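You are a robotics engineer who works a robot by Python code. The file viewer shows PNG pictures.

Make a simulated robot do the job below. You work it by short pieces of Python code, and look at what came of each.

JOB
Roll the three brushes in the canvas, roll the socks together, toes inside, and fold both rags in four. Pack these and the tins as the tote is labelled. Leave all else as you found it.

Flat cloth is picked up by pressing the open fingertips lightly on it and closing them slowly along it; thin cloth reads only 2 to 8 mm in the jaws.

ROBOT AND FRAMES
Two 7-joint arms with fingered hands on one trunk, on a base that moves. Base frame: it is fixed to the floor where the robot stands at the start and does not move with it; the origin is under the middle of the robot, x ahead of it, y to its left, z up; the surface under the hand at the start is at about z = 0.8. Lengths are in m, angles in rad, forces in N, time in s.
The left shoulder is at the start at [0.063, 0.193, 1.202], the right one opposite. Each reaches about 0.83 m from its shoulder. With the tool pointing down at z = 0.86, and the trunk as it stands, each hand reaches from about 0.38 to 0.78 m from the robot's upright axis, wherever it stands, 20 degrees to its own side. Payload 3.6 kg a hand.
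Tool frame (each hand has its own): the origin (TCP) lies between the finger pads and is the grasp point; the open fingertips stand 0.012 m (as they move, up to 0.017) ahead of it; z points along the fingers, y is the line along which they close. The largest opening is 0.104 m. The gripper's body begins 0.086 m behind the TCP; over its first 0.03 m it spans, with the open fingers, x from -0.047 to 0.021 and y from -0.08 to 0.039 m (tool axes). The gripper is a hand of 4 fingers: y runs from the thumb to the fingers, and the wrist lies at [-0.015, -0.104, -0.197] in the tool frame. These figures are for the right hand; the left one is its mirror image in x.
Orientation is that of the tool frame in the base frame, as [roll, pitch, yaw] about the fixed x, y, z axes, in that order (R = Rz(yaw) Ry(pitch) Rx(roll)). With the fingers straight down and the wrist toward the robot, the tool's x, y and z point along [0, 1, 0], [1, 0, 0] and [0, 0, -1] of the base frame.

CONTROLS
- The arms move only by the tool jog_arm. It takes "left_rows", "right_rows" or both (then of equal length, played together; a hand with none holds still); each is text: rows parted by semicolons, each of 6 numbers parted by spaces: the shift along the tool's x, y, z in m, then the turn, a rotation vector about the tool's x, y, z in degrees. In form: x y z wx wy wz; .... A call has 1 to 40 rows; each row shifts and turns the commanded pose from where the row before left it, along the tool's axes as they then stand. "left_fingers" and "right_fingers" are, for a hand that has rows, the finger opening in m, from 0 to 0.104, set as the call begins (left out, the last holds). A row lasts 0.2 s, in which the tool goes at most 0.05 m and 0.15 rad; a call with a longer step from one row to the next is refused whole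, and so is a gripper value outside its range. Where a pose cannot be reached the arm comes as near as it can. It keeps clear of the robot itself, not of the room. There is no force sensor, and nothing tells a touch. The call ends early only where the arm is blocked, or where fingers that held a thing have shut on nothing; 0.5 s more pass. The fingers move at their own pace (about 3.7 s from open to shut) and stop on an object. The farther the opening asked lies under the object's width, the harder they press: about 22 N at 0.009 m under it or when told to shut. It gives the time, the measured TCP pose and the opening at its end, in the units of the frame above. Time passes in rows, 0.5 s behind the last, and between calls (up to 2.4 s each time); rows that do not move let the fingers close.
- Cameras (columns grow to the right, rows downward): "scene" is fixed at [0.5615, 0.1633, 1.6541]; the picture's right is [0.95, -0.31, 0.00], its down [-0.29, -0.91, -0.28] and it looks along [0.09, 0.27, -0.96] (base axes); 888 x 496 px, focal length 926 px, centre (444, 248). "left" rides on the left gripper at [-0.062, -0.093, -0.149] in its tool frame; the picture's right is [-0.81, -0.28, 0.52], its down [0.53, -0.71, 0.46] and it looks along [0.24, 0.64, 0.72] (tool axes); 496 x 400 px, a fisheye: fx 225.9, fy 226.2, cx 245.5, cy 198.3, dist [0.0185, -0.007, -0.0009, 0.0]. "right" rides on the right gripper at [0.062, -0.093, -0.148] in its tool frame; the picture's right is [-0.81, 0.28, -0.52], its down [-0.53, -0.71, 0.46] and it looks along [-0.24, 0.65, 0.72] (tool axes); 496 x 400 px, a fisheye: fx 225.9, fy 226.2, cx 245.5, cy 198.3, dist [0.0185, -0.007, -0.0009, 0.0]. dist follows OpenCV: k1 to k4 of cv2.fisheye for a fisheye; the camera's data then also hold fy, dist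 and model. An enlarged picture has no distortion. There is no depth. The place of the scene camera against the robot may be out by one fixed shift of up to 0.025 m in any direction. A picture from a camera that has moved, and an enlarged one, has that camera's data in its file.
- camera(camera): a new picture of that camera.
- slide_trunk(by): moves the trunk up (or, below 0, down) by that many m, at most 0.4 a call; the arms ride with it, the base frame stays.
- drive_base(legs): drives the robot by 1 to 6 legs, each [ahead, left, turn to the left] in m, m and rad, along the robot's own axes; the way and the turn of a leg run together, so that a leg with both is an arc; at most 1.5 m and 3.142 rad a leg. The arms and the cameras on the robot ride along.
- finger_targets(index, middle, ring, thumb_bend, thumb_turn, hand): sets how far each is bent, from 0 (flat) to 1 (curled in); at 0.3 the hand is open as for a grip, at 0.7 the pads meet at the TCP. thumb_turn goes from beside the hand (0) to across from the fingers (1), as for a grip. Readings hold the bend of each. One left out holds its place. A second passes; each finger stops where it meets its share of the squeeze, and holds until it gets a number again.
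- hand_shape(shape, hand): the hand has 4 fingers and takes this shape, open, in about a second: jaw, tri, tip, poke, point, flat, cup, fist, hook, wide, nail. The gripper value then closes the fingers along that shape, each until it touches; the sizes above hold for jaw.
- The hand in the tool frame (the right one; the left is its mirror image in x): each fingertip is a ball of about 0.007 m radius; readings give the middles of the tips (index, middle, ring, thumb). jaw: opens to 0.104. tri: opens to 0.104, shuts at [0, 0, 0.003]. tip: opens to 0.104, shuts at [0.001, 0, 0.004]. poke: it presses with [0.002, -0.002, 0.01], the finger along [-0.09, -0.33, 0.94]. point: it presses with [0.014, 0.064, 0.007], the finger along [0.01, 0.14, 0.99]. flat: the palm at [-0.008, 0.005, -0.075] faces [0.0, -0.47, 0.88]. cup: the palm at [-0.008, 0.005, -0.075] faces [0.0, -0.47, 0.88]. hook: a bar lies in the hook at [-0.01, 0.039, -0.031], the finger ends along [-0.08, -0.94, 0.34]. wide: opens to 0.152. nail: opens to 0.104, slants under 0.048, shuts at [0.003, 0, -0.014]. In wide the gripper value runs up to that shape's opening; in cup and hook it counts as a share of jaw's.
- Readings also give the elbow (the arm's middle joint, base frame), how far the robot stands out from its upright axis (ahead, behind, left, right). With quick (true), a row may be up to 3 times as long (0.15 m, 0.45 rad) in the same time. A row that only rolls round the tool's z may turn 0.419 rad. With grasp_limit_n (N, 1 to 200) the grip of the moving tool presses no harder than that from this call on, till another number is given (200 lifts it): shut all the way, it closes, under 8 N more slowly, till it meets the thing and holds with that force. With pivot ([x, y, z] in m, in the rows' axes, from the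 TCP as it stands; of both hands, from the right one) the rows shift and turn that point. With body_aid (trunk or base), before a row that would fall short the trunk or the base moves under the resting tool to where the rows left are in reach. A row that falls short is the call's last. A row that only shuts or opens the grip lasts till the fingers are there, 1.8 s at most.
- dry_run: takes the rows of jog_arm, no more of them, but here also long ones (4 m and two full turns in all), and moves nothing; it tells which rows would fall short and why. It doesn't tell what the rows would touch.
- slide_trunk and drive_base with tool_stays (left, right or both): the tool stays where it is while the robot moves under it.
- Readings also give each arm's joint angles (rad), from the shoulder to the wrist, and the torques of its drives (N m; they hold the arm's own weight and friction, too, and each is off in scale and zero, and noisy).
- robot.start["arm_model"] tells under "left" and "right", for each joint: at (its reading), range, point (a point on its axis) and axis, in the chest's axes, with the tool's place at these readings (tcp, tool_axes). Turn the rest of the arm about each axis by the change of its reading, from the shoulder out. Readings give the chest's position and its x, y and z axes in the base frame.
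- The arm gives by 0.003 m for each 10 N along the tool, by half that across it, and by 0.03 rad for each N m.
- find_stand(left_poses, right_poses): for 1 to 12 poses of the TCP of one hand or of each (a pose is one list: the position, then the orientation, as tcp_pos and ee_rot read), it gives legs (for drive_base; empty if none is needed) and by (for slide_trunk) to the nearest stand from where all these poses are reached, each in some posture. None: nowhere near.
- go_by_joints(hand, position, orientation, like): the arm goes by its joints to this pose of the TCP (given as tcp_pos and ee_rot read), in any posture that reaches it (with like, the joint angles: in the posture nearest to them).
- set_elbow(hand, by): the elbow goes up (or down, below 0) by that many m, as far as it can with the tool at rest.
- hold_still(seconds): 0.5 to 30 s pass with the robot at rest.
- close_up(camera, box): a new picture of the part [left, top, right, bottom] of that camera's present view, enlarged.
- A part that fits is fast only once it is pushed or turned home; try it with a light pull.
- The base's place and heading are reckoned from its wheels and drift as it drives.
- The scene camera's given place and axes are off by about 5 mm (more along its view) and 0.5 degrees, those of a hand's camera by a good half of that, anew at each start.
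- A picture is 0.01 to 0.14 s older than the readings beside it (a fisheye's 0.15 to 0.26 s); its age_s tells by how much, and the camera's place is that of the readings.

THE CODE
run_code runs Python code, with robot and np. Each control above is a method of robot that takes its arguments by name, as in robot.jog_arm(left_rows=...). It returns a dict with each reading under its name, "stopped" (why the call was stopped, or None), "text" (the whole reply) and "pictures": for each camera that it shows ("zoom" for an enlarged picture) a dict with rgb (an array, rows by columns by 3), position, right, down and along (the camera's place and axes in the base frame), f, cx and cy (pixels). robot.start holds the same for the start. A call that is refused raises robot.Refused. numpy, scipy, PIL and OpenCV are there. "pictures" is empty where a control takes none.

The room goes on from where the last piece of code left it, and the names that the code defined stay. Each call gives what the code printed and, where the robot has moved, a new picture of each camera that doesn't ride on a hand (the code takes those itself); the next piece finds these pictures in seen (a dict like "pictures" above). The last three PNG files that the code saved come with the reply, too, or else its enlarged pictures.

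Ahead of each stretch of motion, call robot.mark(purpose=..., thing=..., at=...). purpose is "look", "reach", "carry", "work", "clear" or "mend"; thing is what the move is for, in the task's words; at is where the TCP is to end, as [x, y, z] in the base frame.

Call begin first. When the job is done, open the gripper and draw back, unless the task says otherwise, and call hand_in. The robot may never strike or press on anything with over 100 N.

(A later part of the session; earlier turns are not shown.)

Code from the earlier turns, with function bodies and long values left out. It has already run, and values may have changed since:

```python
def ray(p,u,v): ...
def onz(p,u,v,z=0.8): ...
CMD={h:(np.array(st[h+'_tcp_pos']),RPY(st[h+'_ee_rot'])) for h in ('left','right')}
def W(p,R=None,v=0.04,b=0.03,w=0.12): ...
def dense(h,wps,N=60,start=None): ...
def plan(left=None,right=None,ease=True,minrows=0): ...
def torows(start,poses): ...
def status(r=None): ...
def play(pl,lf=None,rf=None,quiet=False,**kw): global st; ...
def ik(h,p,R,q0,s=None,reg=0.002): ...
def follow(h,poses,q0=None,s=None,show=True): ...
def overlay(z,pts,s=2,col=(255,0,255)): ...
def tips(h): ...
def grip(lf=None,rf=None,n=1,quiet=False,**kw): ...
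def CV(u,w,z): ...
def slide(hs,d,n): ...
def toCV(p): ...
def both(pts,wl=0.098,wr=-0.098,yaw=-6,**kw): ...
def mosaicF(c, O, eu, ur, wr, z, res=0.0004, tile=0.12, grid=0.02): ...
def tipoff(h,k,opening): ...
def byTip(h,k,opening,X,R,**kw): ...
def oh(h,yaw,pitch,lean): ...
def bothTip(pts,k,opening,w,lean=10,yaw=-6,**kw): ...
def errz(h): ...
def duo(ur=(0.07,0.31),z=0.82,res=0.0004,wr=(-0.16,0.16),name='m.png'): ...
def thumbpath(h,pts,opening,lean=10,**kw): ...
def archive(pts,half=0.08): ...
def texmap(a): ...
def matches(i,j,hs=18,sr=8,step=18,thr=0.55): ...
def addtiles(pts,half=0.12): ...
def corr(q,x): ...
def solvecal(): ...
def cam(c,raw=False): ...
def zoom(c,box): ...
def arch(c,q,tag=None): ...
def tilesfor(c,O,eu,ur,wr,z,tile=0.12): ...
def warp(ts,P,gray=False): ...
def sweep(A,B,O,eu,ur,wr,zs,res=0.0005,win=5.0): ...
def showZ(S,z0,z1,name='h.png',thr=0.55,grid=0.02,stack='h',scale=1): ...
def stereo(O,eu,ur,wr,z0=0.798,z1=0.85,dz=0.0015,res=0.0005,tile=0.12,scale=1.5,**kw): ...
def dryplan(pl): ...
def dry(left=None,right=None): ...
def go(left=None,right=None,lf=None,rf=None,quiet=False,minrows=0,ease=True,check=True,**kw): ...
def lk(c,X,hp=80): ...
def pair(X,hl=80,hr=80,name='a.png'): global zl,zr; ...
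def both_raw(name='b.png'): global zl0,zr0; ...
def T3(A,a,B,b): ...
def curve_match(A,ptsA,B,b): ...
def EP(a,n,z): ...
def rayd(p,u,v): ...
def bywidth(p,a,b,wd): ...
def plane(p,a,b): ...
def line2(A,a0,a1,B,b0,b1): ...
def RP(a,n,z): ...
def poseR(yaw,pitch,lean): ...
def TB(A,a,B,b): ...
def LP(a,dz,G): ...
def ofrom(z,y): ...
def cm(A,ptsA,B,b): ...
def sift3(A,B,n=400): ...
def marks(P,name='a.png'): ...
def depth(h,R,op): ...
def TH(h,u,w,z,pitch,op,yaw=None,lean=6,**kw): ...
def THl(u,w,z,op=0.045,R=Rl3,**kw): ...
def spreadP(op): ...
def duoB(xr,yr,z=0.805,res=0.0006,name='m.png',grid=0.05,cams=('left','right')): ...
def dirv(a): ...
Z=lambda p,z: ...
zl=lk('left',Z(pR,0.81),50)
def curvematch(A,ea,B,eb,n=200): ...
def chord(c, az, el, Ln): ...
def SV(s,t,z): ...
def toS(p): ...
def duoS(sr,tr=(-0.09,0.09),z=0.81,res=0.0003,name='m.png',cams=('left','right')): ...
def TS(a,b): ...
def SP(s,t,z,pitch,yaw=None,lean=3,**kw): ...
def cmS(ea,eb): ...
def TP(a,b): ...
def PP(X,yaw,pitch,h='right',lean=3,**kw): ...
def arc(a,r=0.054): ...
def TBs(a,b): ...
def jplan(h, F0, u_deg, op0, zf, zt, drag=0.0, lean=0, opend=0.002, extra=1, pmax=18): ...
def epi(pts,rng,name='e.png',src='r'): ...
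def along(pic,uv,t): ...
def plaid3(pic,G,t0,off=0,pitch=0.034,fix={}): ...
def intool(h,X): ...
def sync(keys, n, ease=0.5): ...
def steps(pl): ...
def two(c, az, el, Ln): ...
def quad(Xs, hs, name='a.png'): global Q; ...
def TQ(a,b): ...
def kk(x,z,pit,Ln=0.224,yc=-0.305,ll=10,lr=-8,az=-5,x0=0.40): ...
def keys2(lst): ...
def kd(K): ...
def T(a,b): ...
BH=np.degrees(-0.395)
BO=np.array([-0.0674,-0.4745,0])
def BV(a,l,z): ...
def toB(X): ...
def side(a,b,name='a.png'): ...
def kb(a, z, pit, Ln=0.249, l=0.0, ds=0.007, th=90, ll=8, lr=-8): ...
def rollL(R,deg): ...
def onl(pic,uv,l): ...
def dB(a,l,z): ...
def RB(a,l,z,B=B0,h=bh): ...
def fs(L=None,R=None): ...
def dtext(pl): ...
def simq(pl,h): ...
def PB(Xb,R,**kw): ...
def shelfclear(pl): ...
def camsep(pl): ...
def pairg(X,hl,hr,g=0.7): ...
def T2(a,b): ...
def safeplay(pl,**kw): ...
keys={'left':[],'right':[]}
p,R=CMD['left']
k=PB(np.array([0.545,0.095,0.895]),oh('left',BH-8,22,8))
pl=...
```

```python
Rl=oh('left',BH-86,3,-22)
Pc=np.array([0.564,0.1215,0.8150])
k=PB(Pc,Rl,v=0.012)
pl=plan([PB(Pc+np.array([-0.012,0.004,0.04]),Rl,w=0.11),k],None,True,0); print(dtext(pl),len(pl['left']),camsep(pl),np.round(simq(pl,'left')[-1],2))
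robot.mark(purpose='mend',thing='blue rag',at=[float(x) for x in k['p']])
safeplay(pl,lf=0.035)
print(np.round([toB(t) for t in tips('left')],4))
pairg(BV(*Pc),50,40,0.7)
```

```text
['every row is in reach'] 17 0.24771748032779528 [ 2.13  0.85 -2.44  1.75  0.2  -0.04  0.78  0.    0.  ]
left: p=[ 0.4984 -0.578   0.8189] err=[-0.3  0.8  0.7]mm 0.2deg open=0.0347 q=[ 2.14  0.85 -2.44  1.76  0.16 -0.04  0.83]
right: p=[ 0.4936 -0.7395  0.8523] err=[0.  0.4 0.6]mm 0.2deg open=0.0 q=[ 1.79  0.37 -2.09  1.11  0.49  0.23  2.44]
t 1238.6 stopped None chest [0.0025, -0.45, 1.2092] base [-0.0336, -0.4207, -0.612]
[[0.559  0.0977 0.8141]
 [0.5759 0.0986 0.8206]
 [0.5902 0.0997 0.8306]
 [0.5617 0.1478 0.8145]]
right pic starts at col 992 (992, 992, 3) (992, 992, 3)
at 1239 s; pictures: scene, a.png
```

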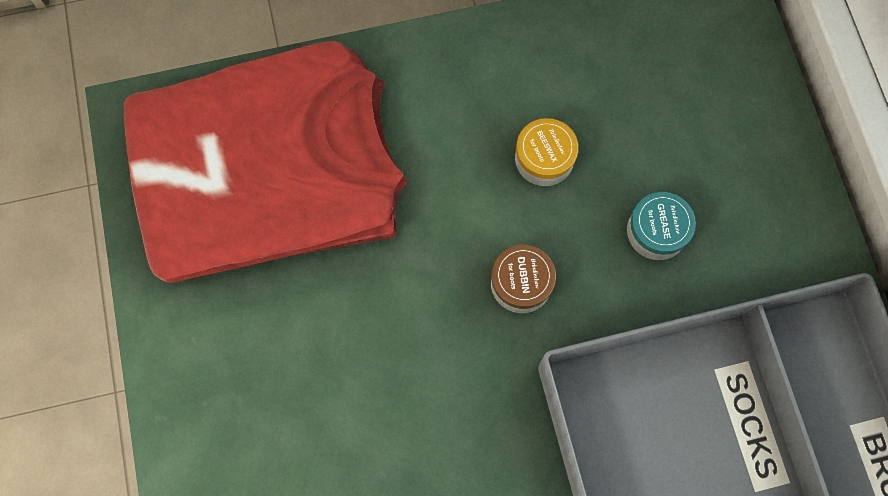

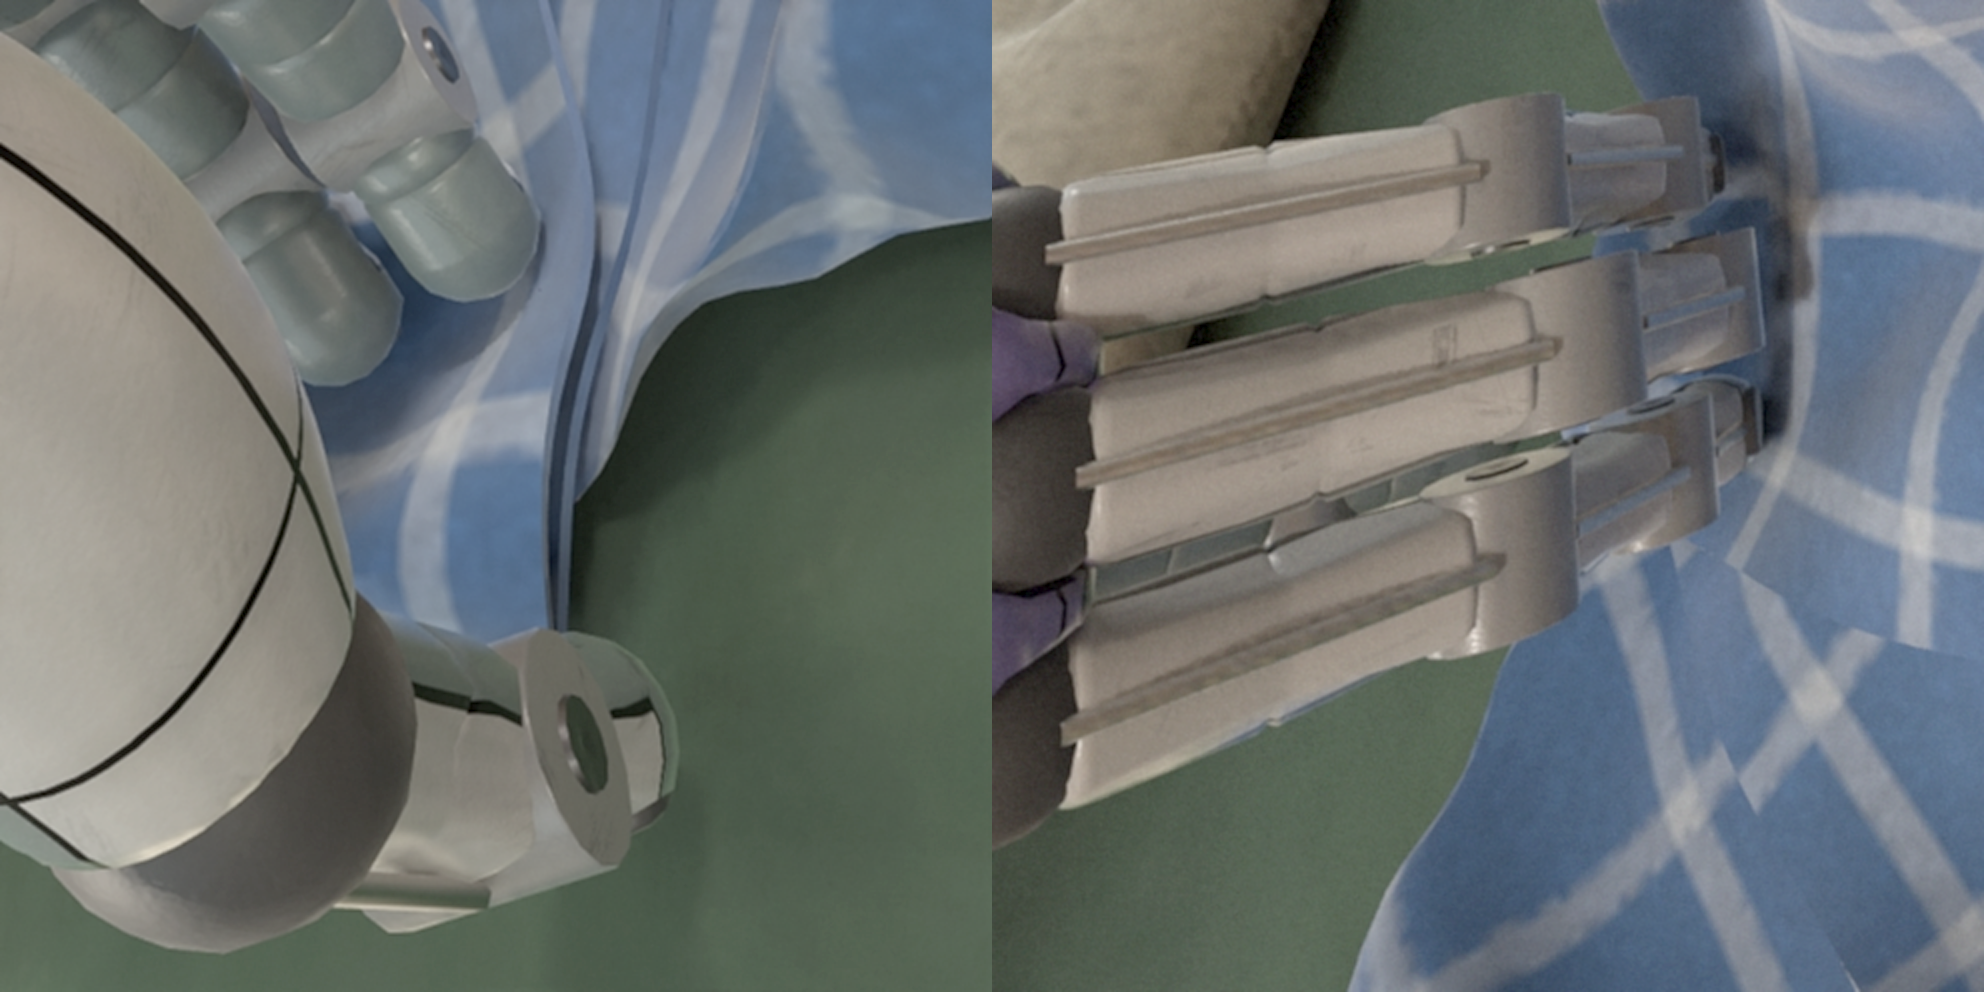

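```python
def ona(pic,uv,a):
    d=ray(pic,uv[0]/2,uv[1]/2); n=dirv(BH); t=(a-(pic['position']-BO)@n)/(d@n); return toB(pic['position']+t*d)
for uv in [(548,425),(548,600),(572,600),(590,220),(440,430),(575,500)]:
    print(uv,[np.round(ona(zl,uv,a),4) for a in (0.548,0.553,0.563)])
print(toB(zl['position']))
```

```text
(548, 425) [array([0.548 , 0.1281, 0.8234]), array([0.553 , 0.1241, 0.8185]), array([0.563 , 0.1162, 0.8085])]
(548, 600) [array([0.548 , 0.1441, 0.828 ]), array([0.553 , 0.1409, 0.8232]), array([0.563 , 0.1345, 0.8136])]
(572, 600) [array([0.548 , 0.1438, 0.8255]), array([0.553 , 0.1406, 0.8206]), array([0.563 , 0.1342, 0.8109])]
(590, 220) [array([0.548 , 0.1041, 0.8117]), array([0.553 , 0.099 , 0.8062]), array([0.563 , 0.0888, 0.7951])]
(440, 430) [array([0.548 , 0.1307, 0.8349]), array([0.553 , 0.1269, 0.8305]), array([0.563 , 0.1192, 0.8216])]
(575, 500) [array([0.548 , 0.1348, 0.8226]), array([0.553 , 0.1311, 0.8175]), array([0.563 , 0.1239, 0.8075])]
[0.4426 0.2113 0.9287]
at 1239 s; pictures: none, as the robot has not moved
```

```python
Rl=oh('left',BH-88,-3,-18)
ka=byTip('left','index',0.035,BV(0.560,0.098,0.8118),Rl)
kb=byTip('left','index',0.035,BV(0.561,0.125,0.8108),oh('left',BH-93,-3,-18))
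p,R=CMD['right']
pl=sync({'left':[ka,W((ka['p']+kb['p'])/2,Rl),kb],'right':[W(p,R),W(p+dB(-0.009,0.003,-0.002),R),W(p+dB(-0.018,0.007,-0.004),R)]},10)
robot.mark(purpose='mend',thing='blue rag',at=[float(x) for x in kb['p']])
safeplay(pl)
print(np.round([toB(t) for t in tips('left')],4))
pairg(BV(0.555,0.11,0.815),70,55,0.7)
```

```text
left: p=[ 0.5134 -0.5545  0.8192] err=[0.2 0.2 1.4]mm 0.3deg open=0.0347 q=[ 1.34  1.   -1.24  1.66  1.5  -0.74 -1.03]
right: p=[ 0.4798 -0.7262  0.8479] err=[0.1 0.3 0.2]mm 0.2deg open=0.0 q=[ 1.75  0.42 -2.02  1.21  0.48  0.16  2.38]
t 1243.9 stopped None chest [0.0023, -0.4499, 1.2103] base [-0.0336, -0.4207, -0.612]
[[0.5606 0.1264 0.8122]
 [0.5778 0.1245 0.8176]
 [0.5926 0.1229 0.8266]
 [0.5694 0.1755 0.8174]]
right pic starts at col 992 (992, 992, 3) (992, 992, 3)
at 1244 s; pictures: scene, a.png
```

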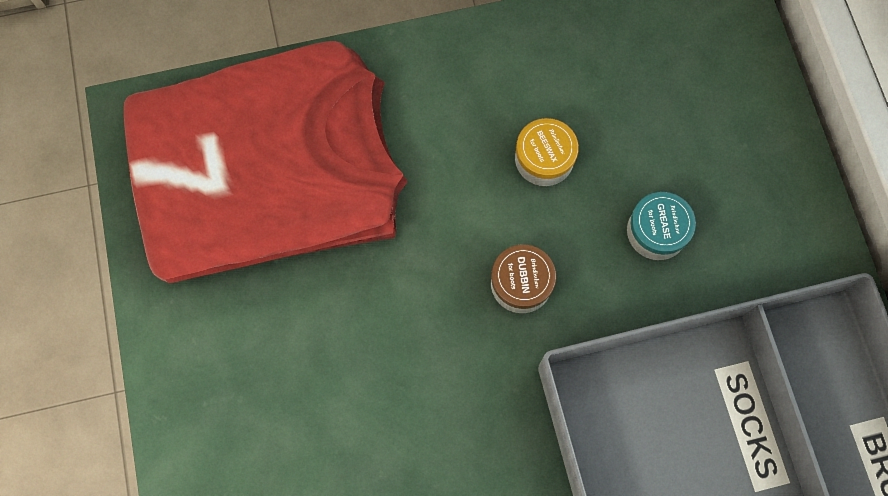

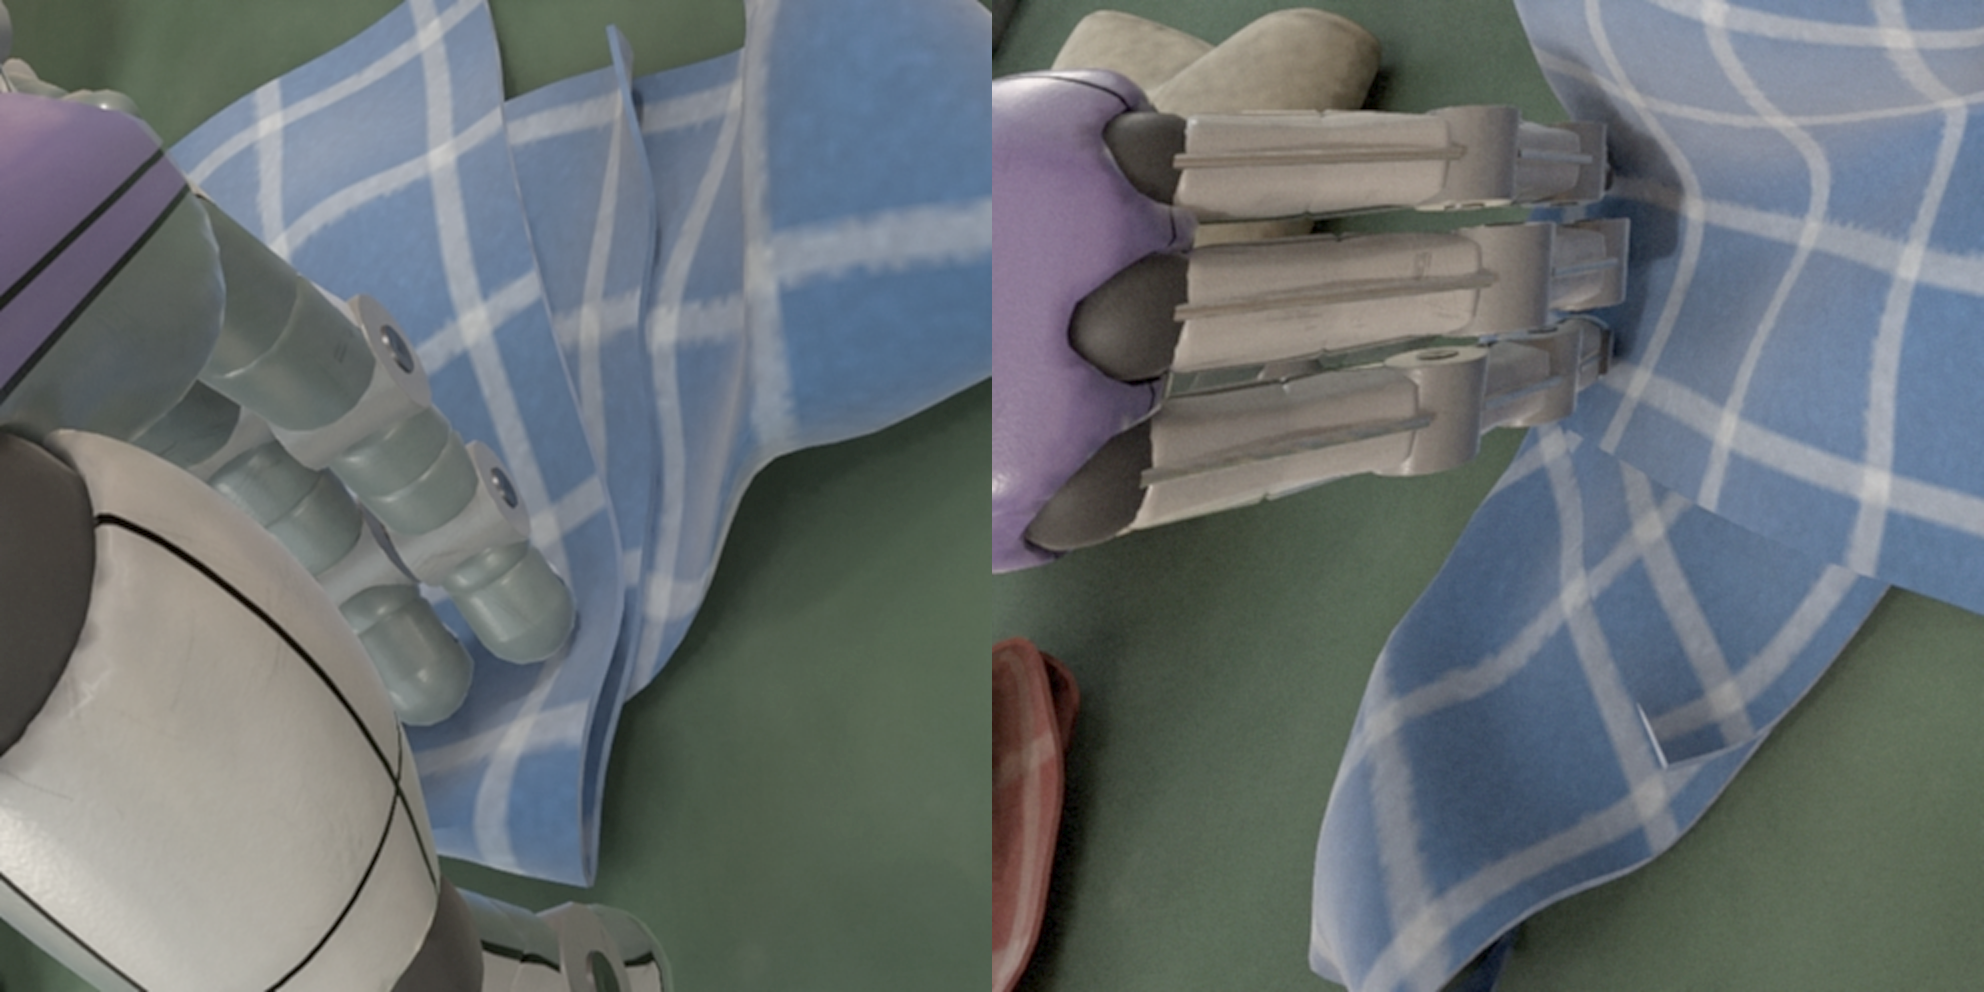

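```python
p,R=CMD['left']
k=PB(np.array([0.505,0.075,0.868]),oh('left',BH-34,14,8))
pl=plan([W(p+dB(0,0,0.025),R,v=0.015),W(k['p']+dB(0.01,0.015,0.005),oh('left',BH-55,8,-5),w=0.11),k],None,True,0)
print(camsep(pl),np.round(simq(pl,'left')[-1],2))
robot.mark(purpose='mend',thing='blue rag',at=[float(x) for x in k['p']])
safeplay(pl,lf=0.024)
pairg(BV(0.52,0.05,0.815),70,65,0.7)
```

```text
0.2685485678844523 [ 0.95  0.99 -0.92  2.15  0.49 -0.81  0.82  0.    0.  ]
left: p=[ 0.4278 -0.5983  0.8721] err=[0.3 0.3 0.7]mm 0.2deg open=0.0237 q=[ 0.95  1.   -0.93  2.15  0.49 -0.8   0.82]
right: p=[ 0.4799 -0.7262  0.848 ] err=[0.2 0.3 0.3]mm 0.2deg open=0.0 q=[ 1.75  0.42 -2.02  1.21  0.48  0.16  2.38]
t 1247.2 stopped None chest [0.0024, -0.4498, 1.2104] base [-0.0336, -0.4207, -0.612]
right pic starts at col 992 (992, 992, 3) (992, 992, 3)
at 1247 s; pictures: scene, a.png
```

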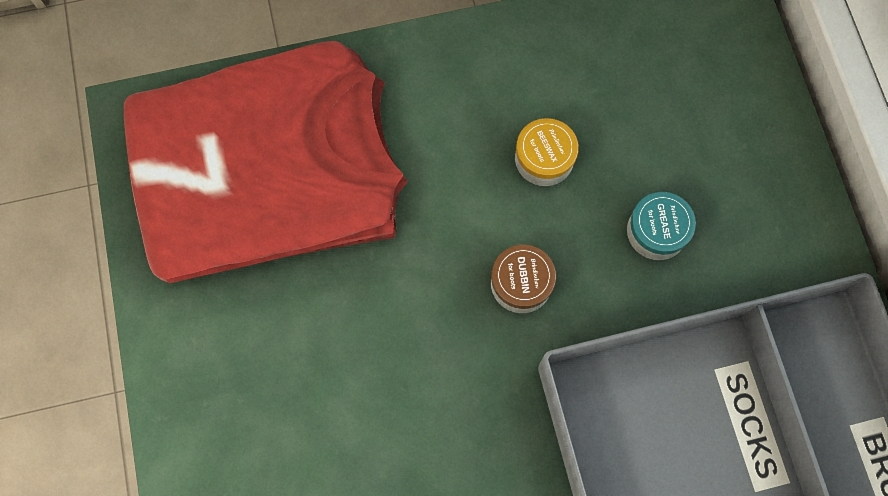

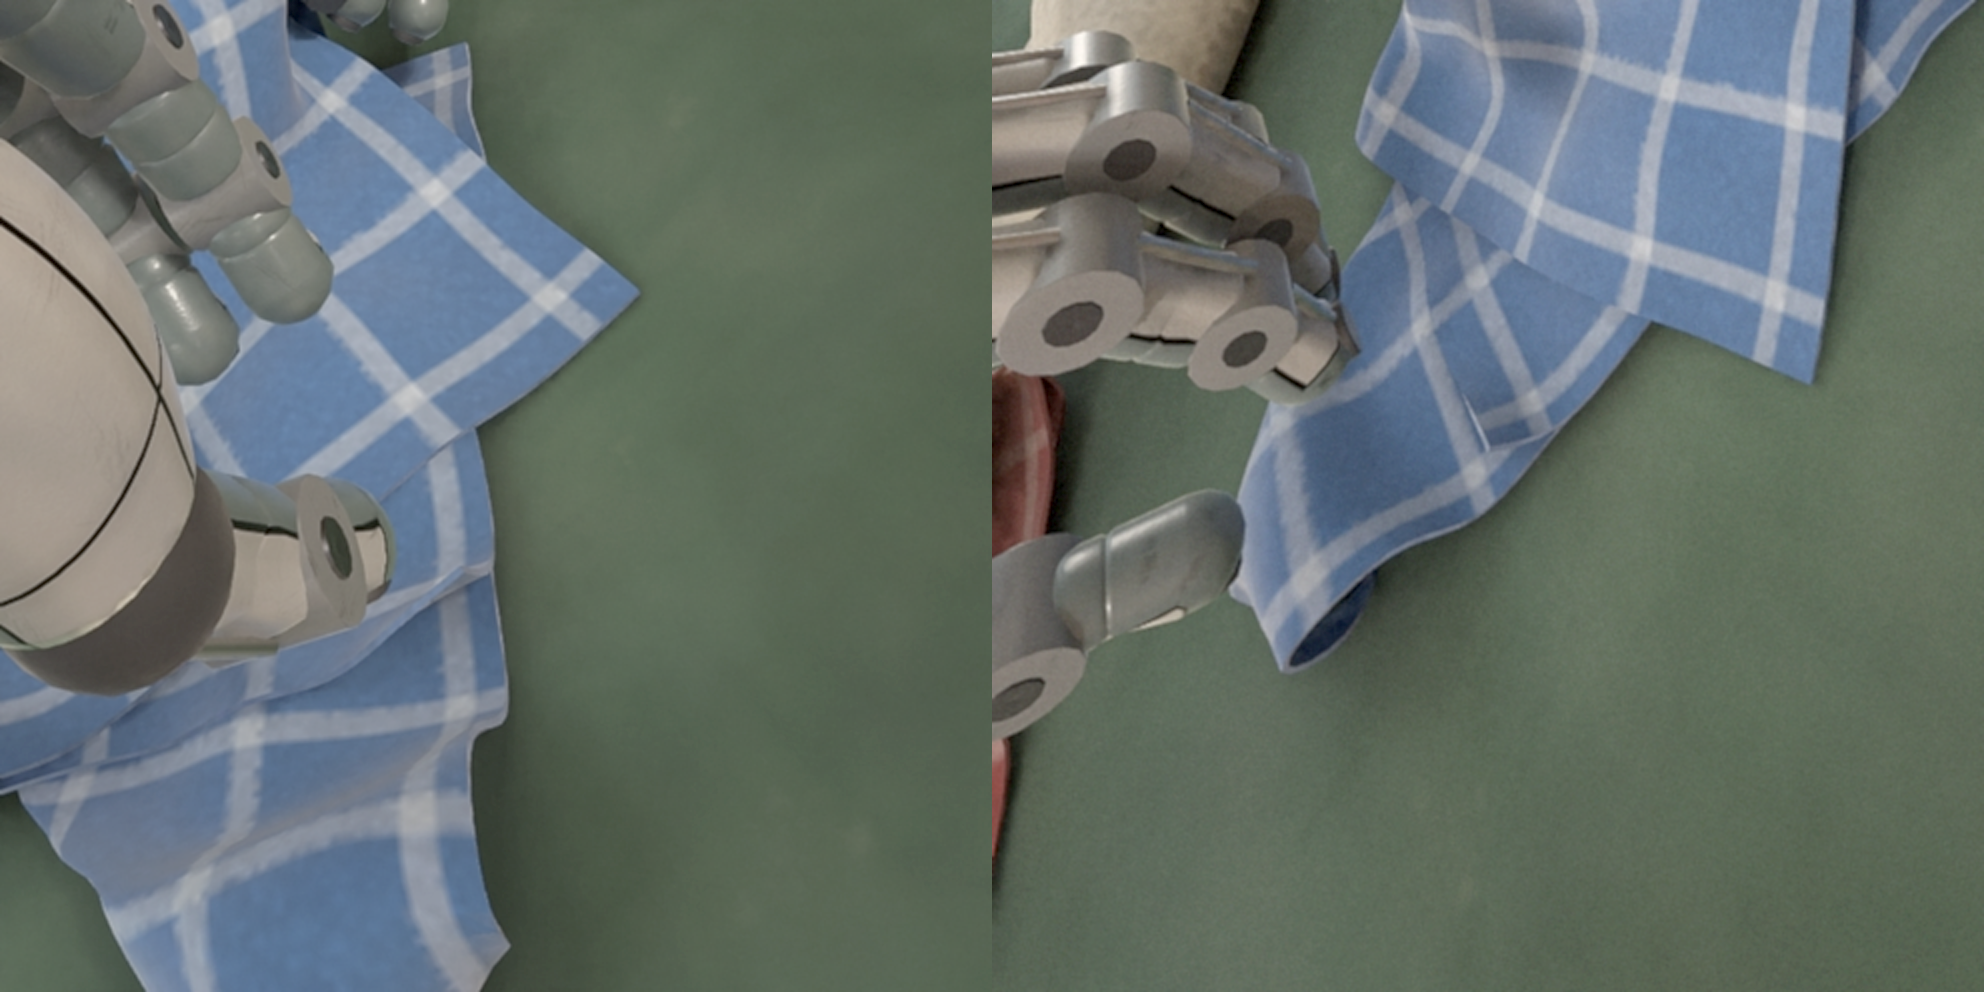

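```python
X2,e=TBs((488,565),(1490,450)); print(toB(X2),e)
X1_,e=TBs((638,292),(1812,383)); print(toB(X1_),e)
pairg(X2+dB(0.005,0.008,0),24,22,0.7)
```

```text
[0.5019 0.0666 0.8177] [0.0013 0.0013]
[0.5189 0.0023 0.8015] [0.0007 0.0007]
right pic starts at col 992 (992, 992, 3) (992, 992, 3)
at 1247 s; pictures: a.png
```

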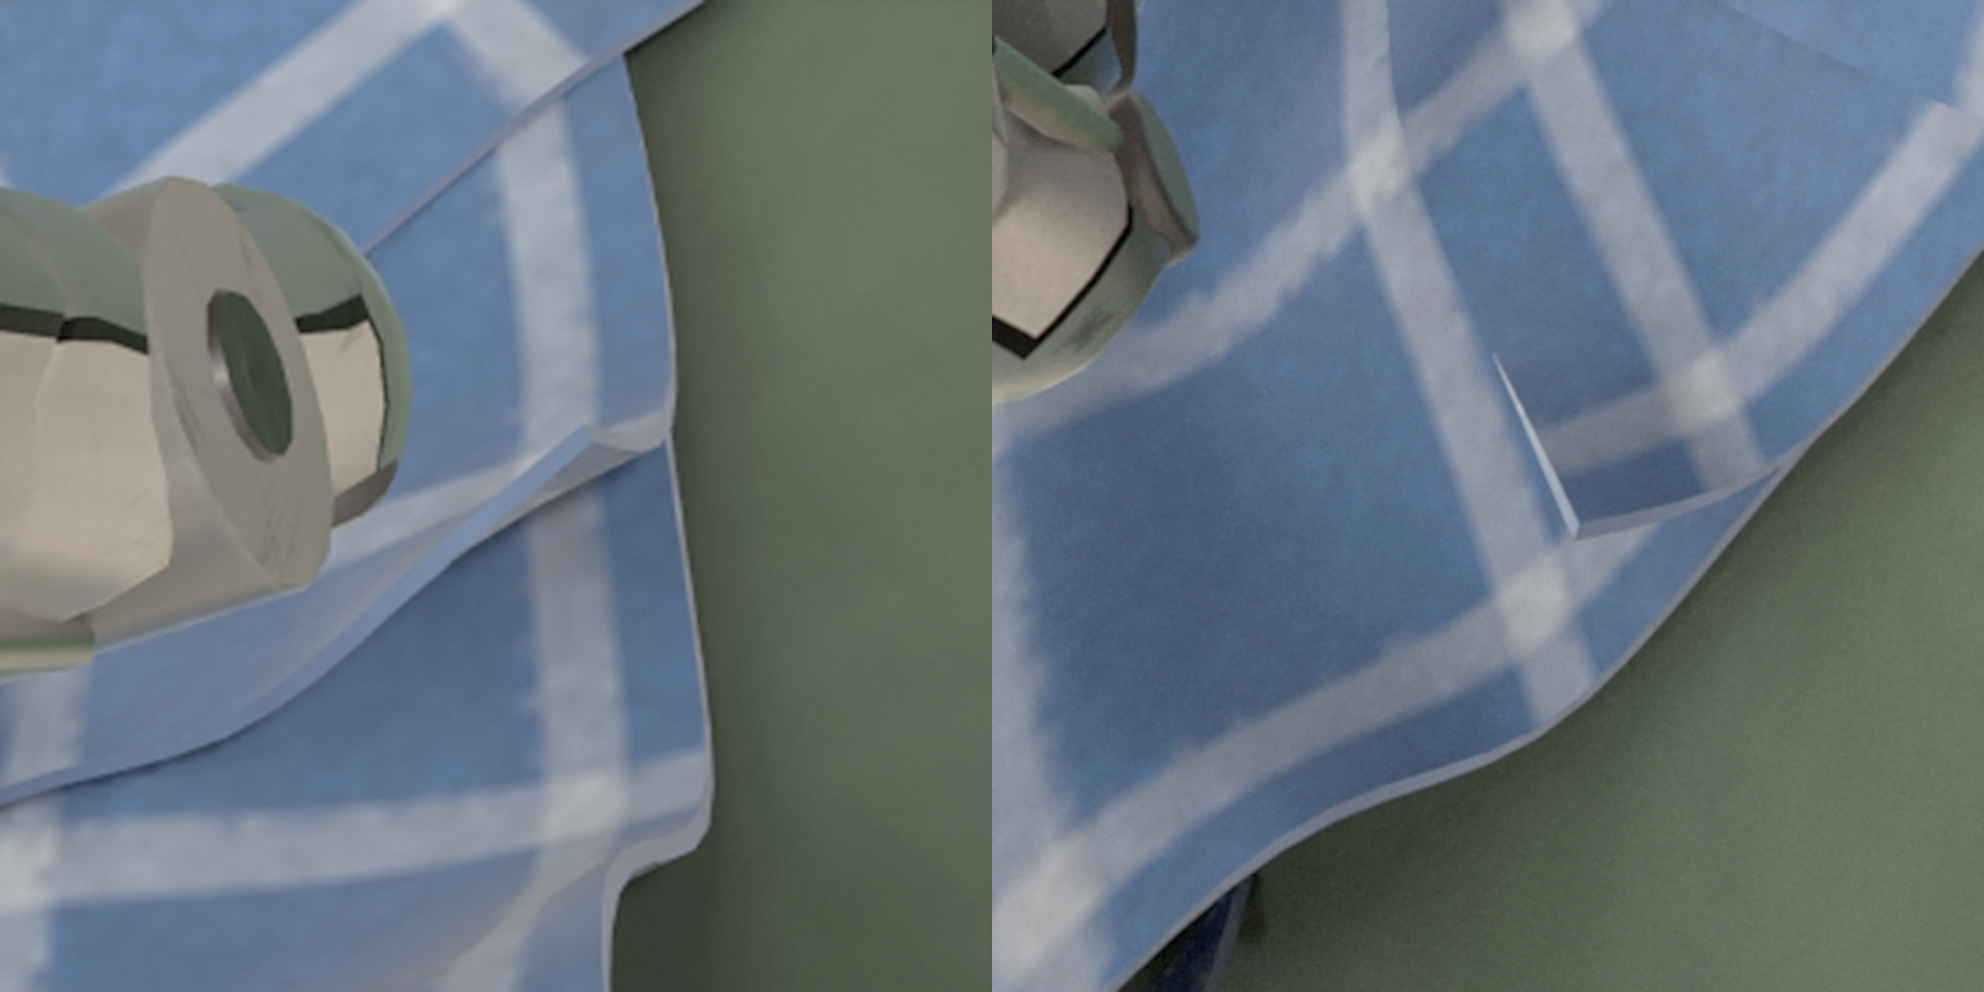

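```python
for nm,a,b in [('tip',(590,428),(1578,532)),('L2 cross',(560,450),(1710,392)),('L3 cross',(585,805),(1535,605)),('L3 c2',(25,860),(1378,175)),('hem',(465,545),(1497,358)),('L2 edge stripe/L1',(535,130),(1950,115))]:
    X,e=TBs(a,b); print(nm,np.round(toB(X),4),np.round(e,4))
```

```text
tip [0.5034 0.0683 0.8179] [0.0006 0.0006]
L2 cross [0.5111 0.0681 0.808 ] [0.0005 0.0005]
L3 cross [0.4978 0.0841 0.805 ] [0.0005 0.0005]
L3 c2 [0.5226 0.1065 0.8108] [0.0005 0.0005]
hem [0.5099 0.0788 0.8165] [0.0025 0.0025]
L2 edge stripe/L1 [0.5284 0.0505 0.8069] [0.0002 0.0002]
at 1247 s; pictures: none, as the robot has not moved
```

```python
Rl=oh('left',BH-33,7,6); c_=np.array([0.839,-0.545,0])
Pc=np.array([0.5147,0.071,0.8148])
k=PB(Pc-0.006*c_,Rl,v=0.01)
robot.mark(purpose='mend',thing='blue rag',at=[float(x) for x in k['p']])
safeplay(plan([PB(Pc-0.006*c_+np.array([0,0,0.02]),Rl,v=0.02),k],None,True,0),quiet=True)
print(np.round([toB(t) for t in tips('left')],4))
pairg(BV(*Pc),35,35,0.7)
```

```text
[[0.5216 0.0596 0.8172]
 [0.5308 0.0731 0.8152]
 [0.5414 0.0877 0.8168]
 [0.4929 0.086  0.813 ]]
right pic starts at col 992 (992, 992, 3) (992, 992, 3)
at 1249 s; pictures: scene, a.png
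```

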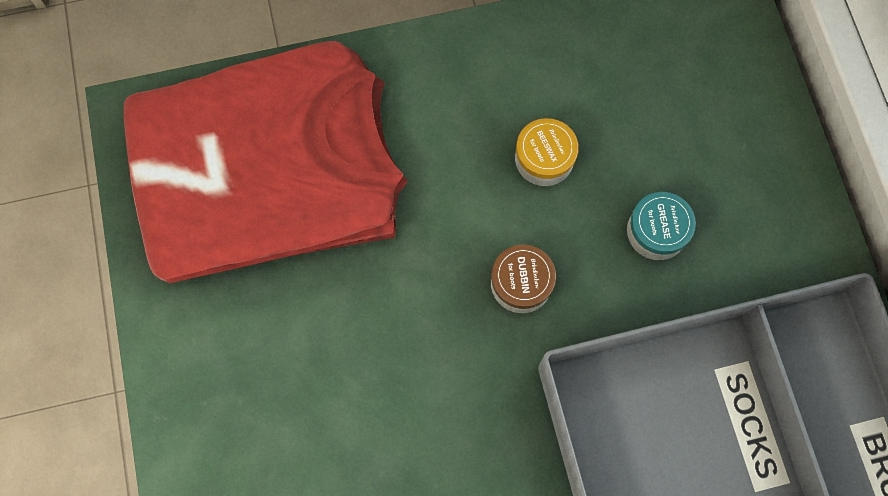

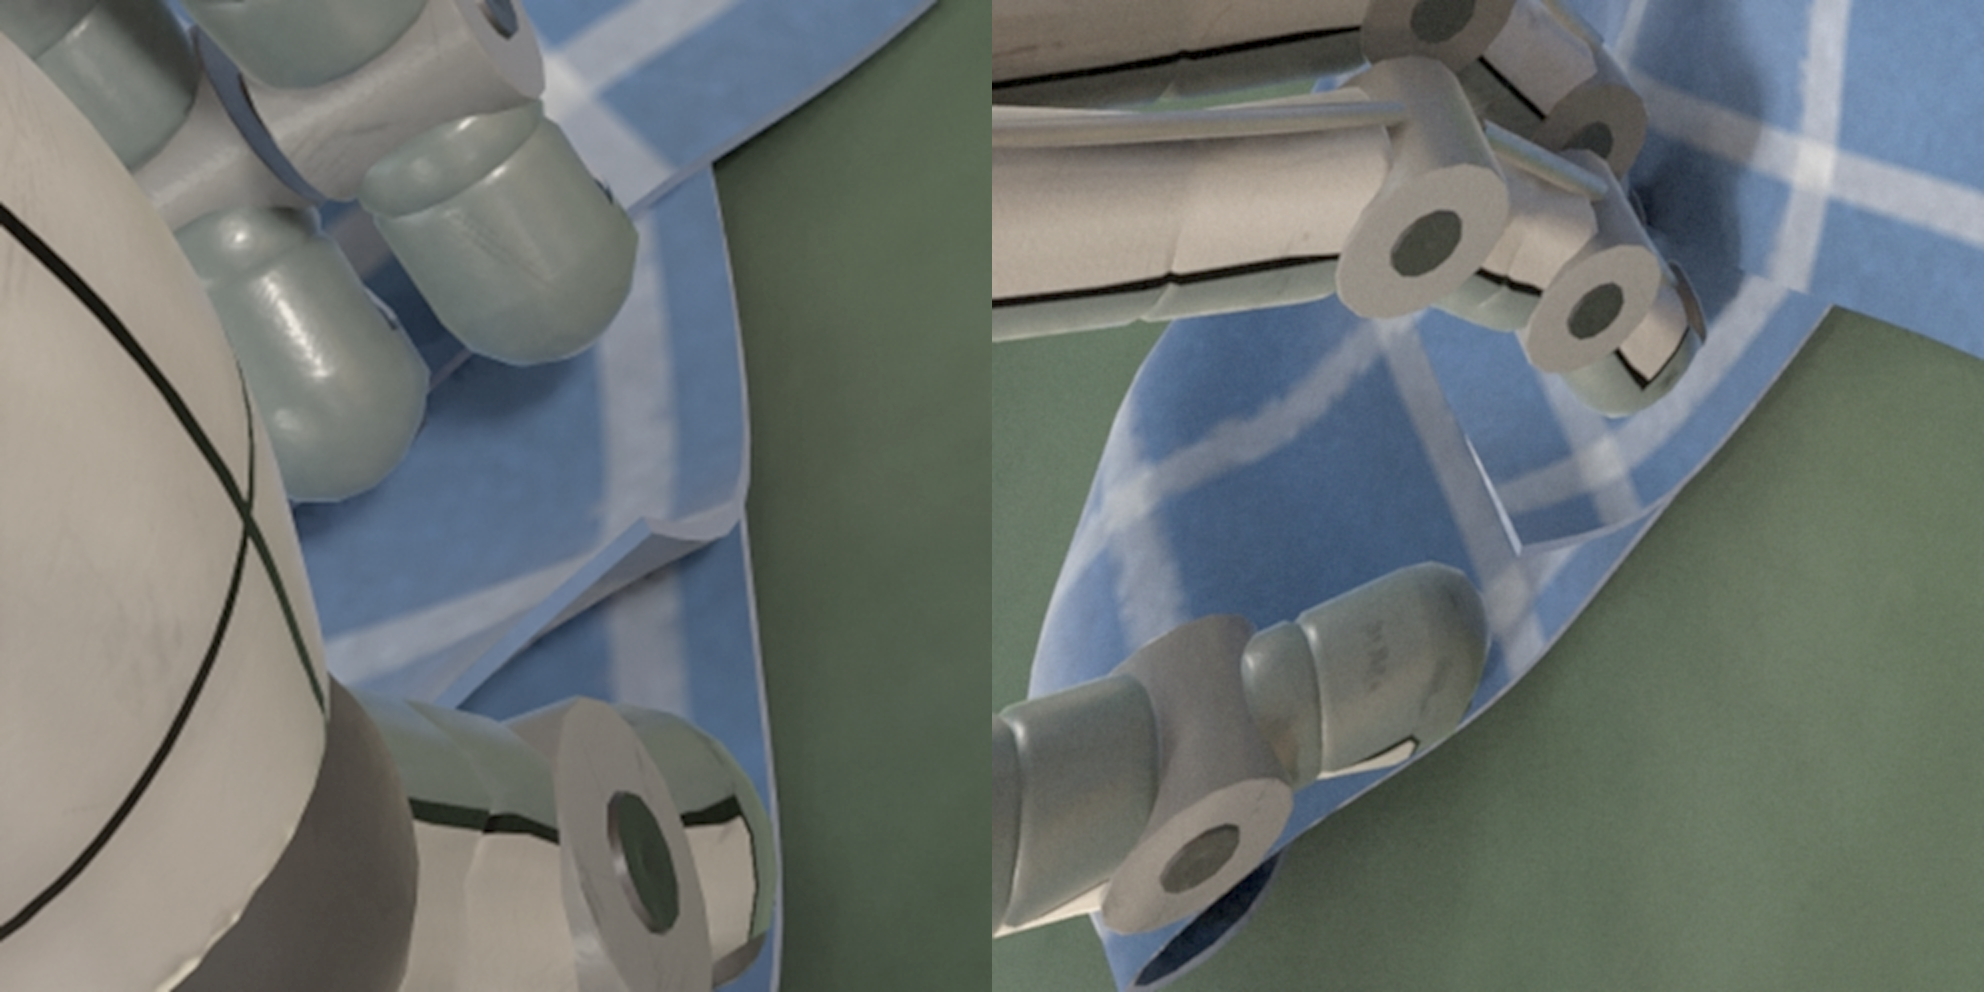

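```python
go(left=[PB(Pc+np.array([0,0,-0.0008]),oh('left',BH-33,4,4),v=0.002)],lf=0.0,minrows=6,grasp_limit_n=15,quiet=True)
print(np.round([toB(t) for t in tips('left')],4))
k=PB(Pc+np.array([-0.006,-0.006,0.016]),oh('left',BH-30,18,4),v=0.006,w=0.06)
robot.mark(purpose='mend',thing='blue rag',at=[float(x) for x in k['p']])
safeplay(plan([k],None,True,0))
pairg(BV(*Pc),55,55,0.7)
```

```text
[[0.5116 0.066  0.8147]
 [0.5218 0.0808 0.8126]
 [0.5286 0.0968 0.8149]
 [0.5074 0.0754 0.8136]]
left: p=[ 0.4265 -0.6085  0.8343] err=[-0.2  0.8  0.2]mm 0.3deg open=0.0 q=[ 0.83  0.88 -0.93  2.1   0.14 -0.84  0.96]
right: p=[ 0.4799 -0.7262  0.848 ] err=[0.2 0.3 0.3]mm 0.2deg open=0.0 q=[ 1.75  0.42 -2.02  1.21  0.48  0.15  2.38]
t 1251.8 stopped None chest [0.0025, -0.4499, 1.2094] base [-0.0336, -0.4207, -0.612]
right pic starts at col 992 (992, 992, 3) (992, 992, 3)
at 1252 s; pictures: scene, a.png
```

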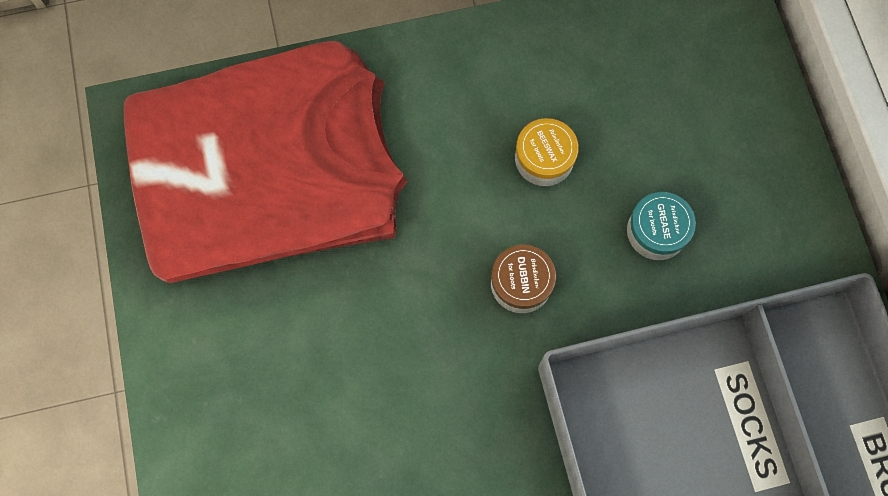

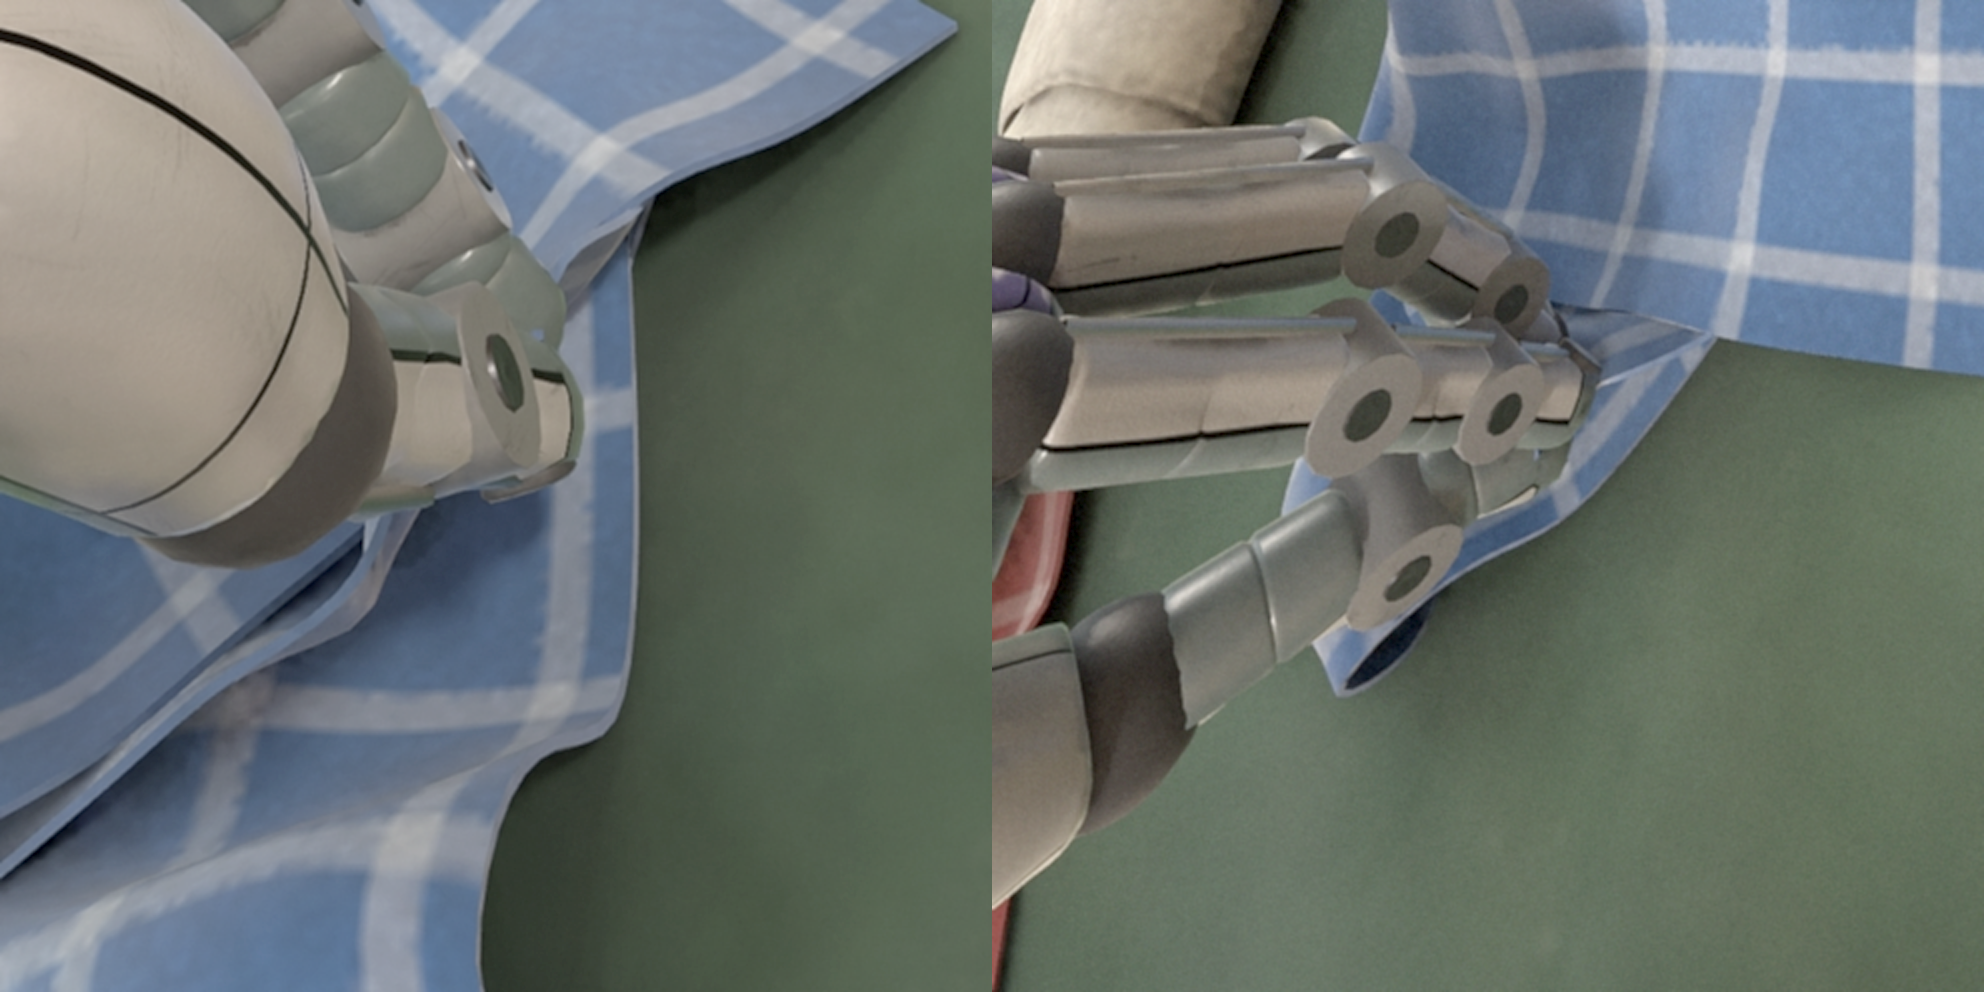

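```python
k1=PB(np.array([0.502,0.040,0.834]),oh('left',BH-24,26,6)); k2=PB(np.array([0.503,0.012,0.836]),oh('left',BH-16,34,8))
pl=sync({'left':[k1,k2]},12); print(camsep(pl))
robot.mark(purpose='mend',thing='blue rag',at=[float(x) for x in k2['p']])
safeplay(pl)
pairg(BV(0.535,0.04,0.82),105,85,0.7)
```

```text
0.24171090237960657
left: p=[ 0.4001 -0.6548  0.8391] err=[-0.2  0.6  0.2]mm 0.3deg open=0.0 q=[ 0.57  0.58 -0.84  2.07 -0.56 -0.88  1.24]
right: p=[ 0.4799 -0.7262  0.8479] err=[0.2 0.3 0.2]mm 0.2deg open=0.0 q=[ 1.75  0.42 -2.02  1.21  0.48  0.15  2.38]
t 1254.8 stopped None chest [0.0024, -0.4499, 1.2096] base [-0.0336, -0.4207, -0.612]
right pic starts at col 992 (992, 992, 3) (992, 992, 3)
at 1255 s; pictures: scene, a.png
```

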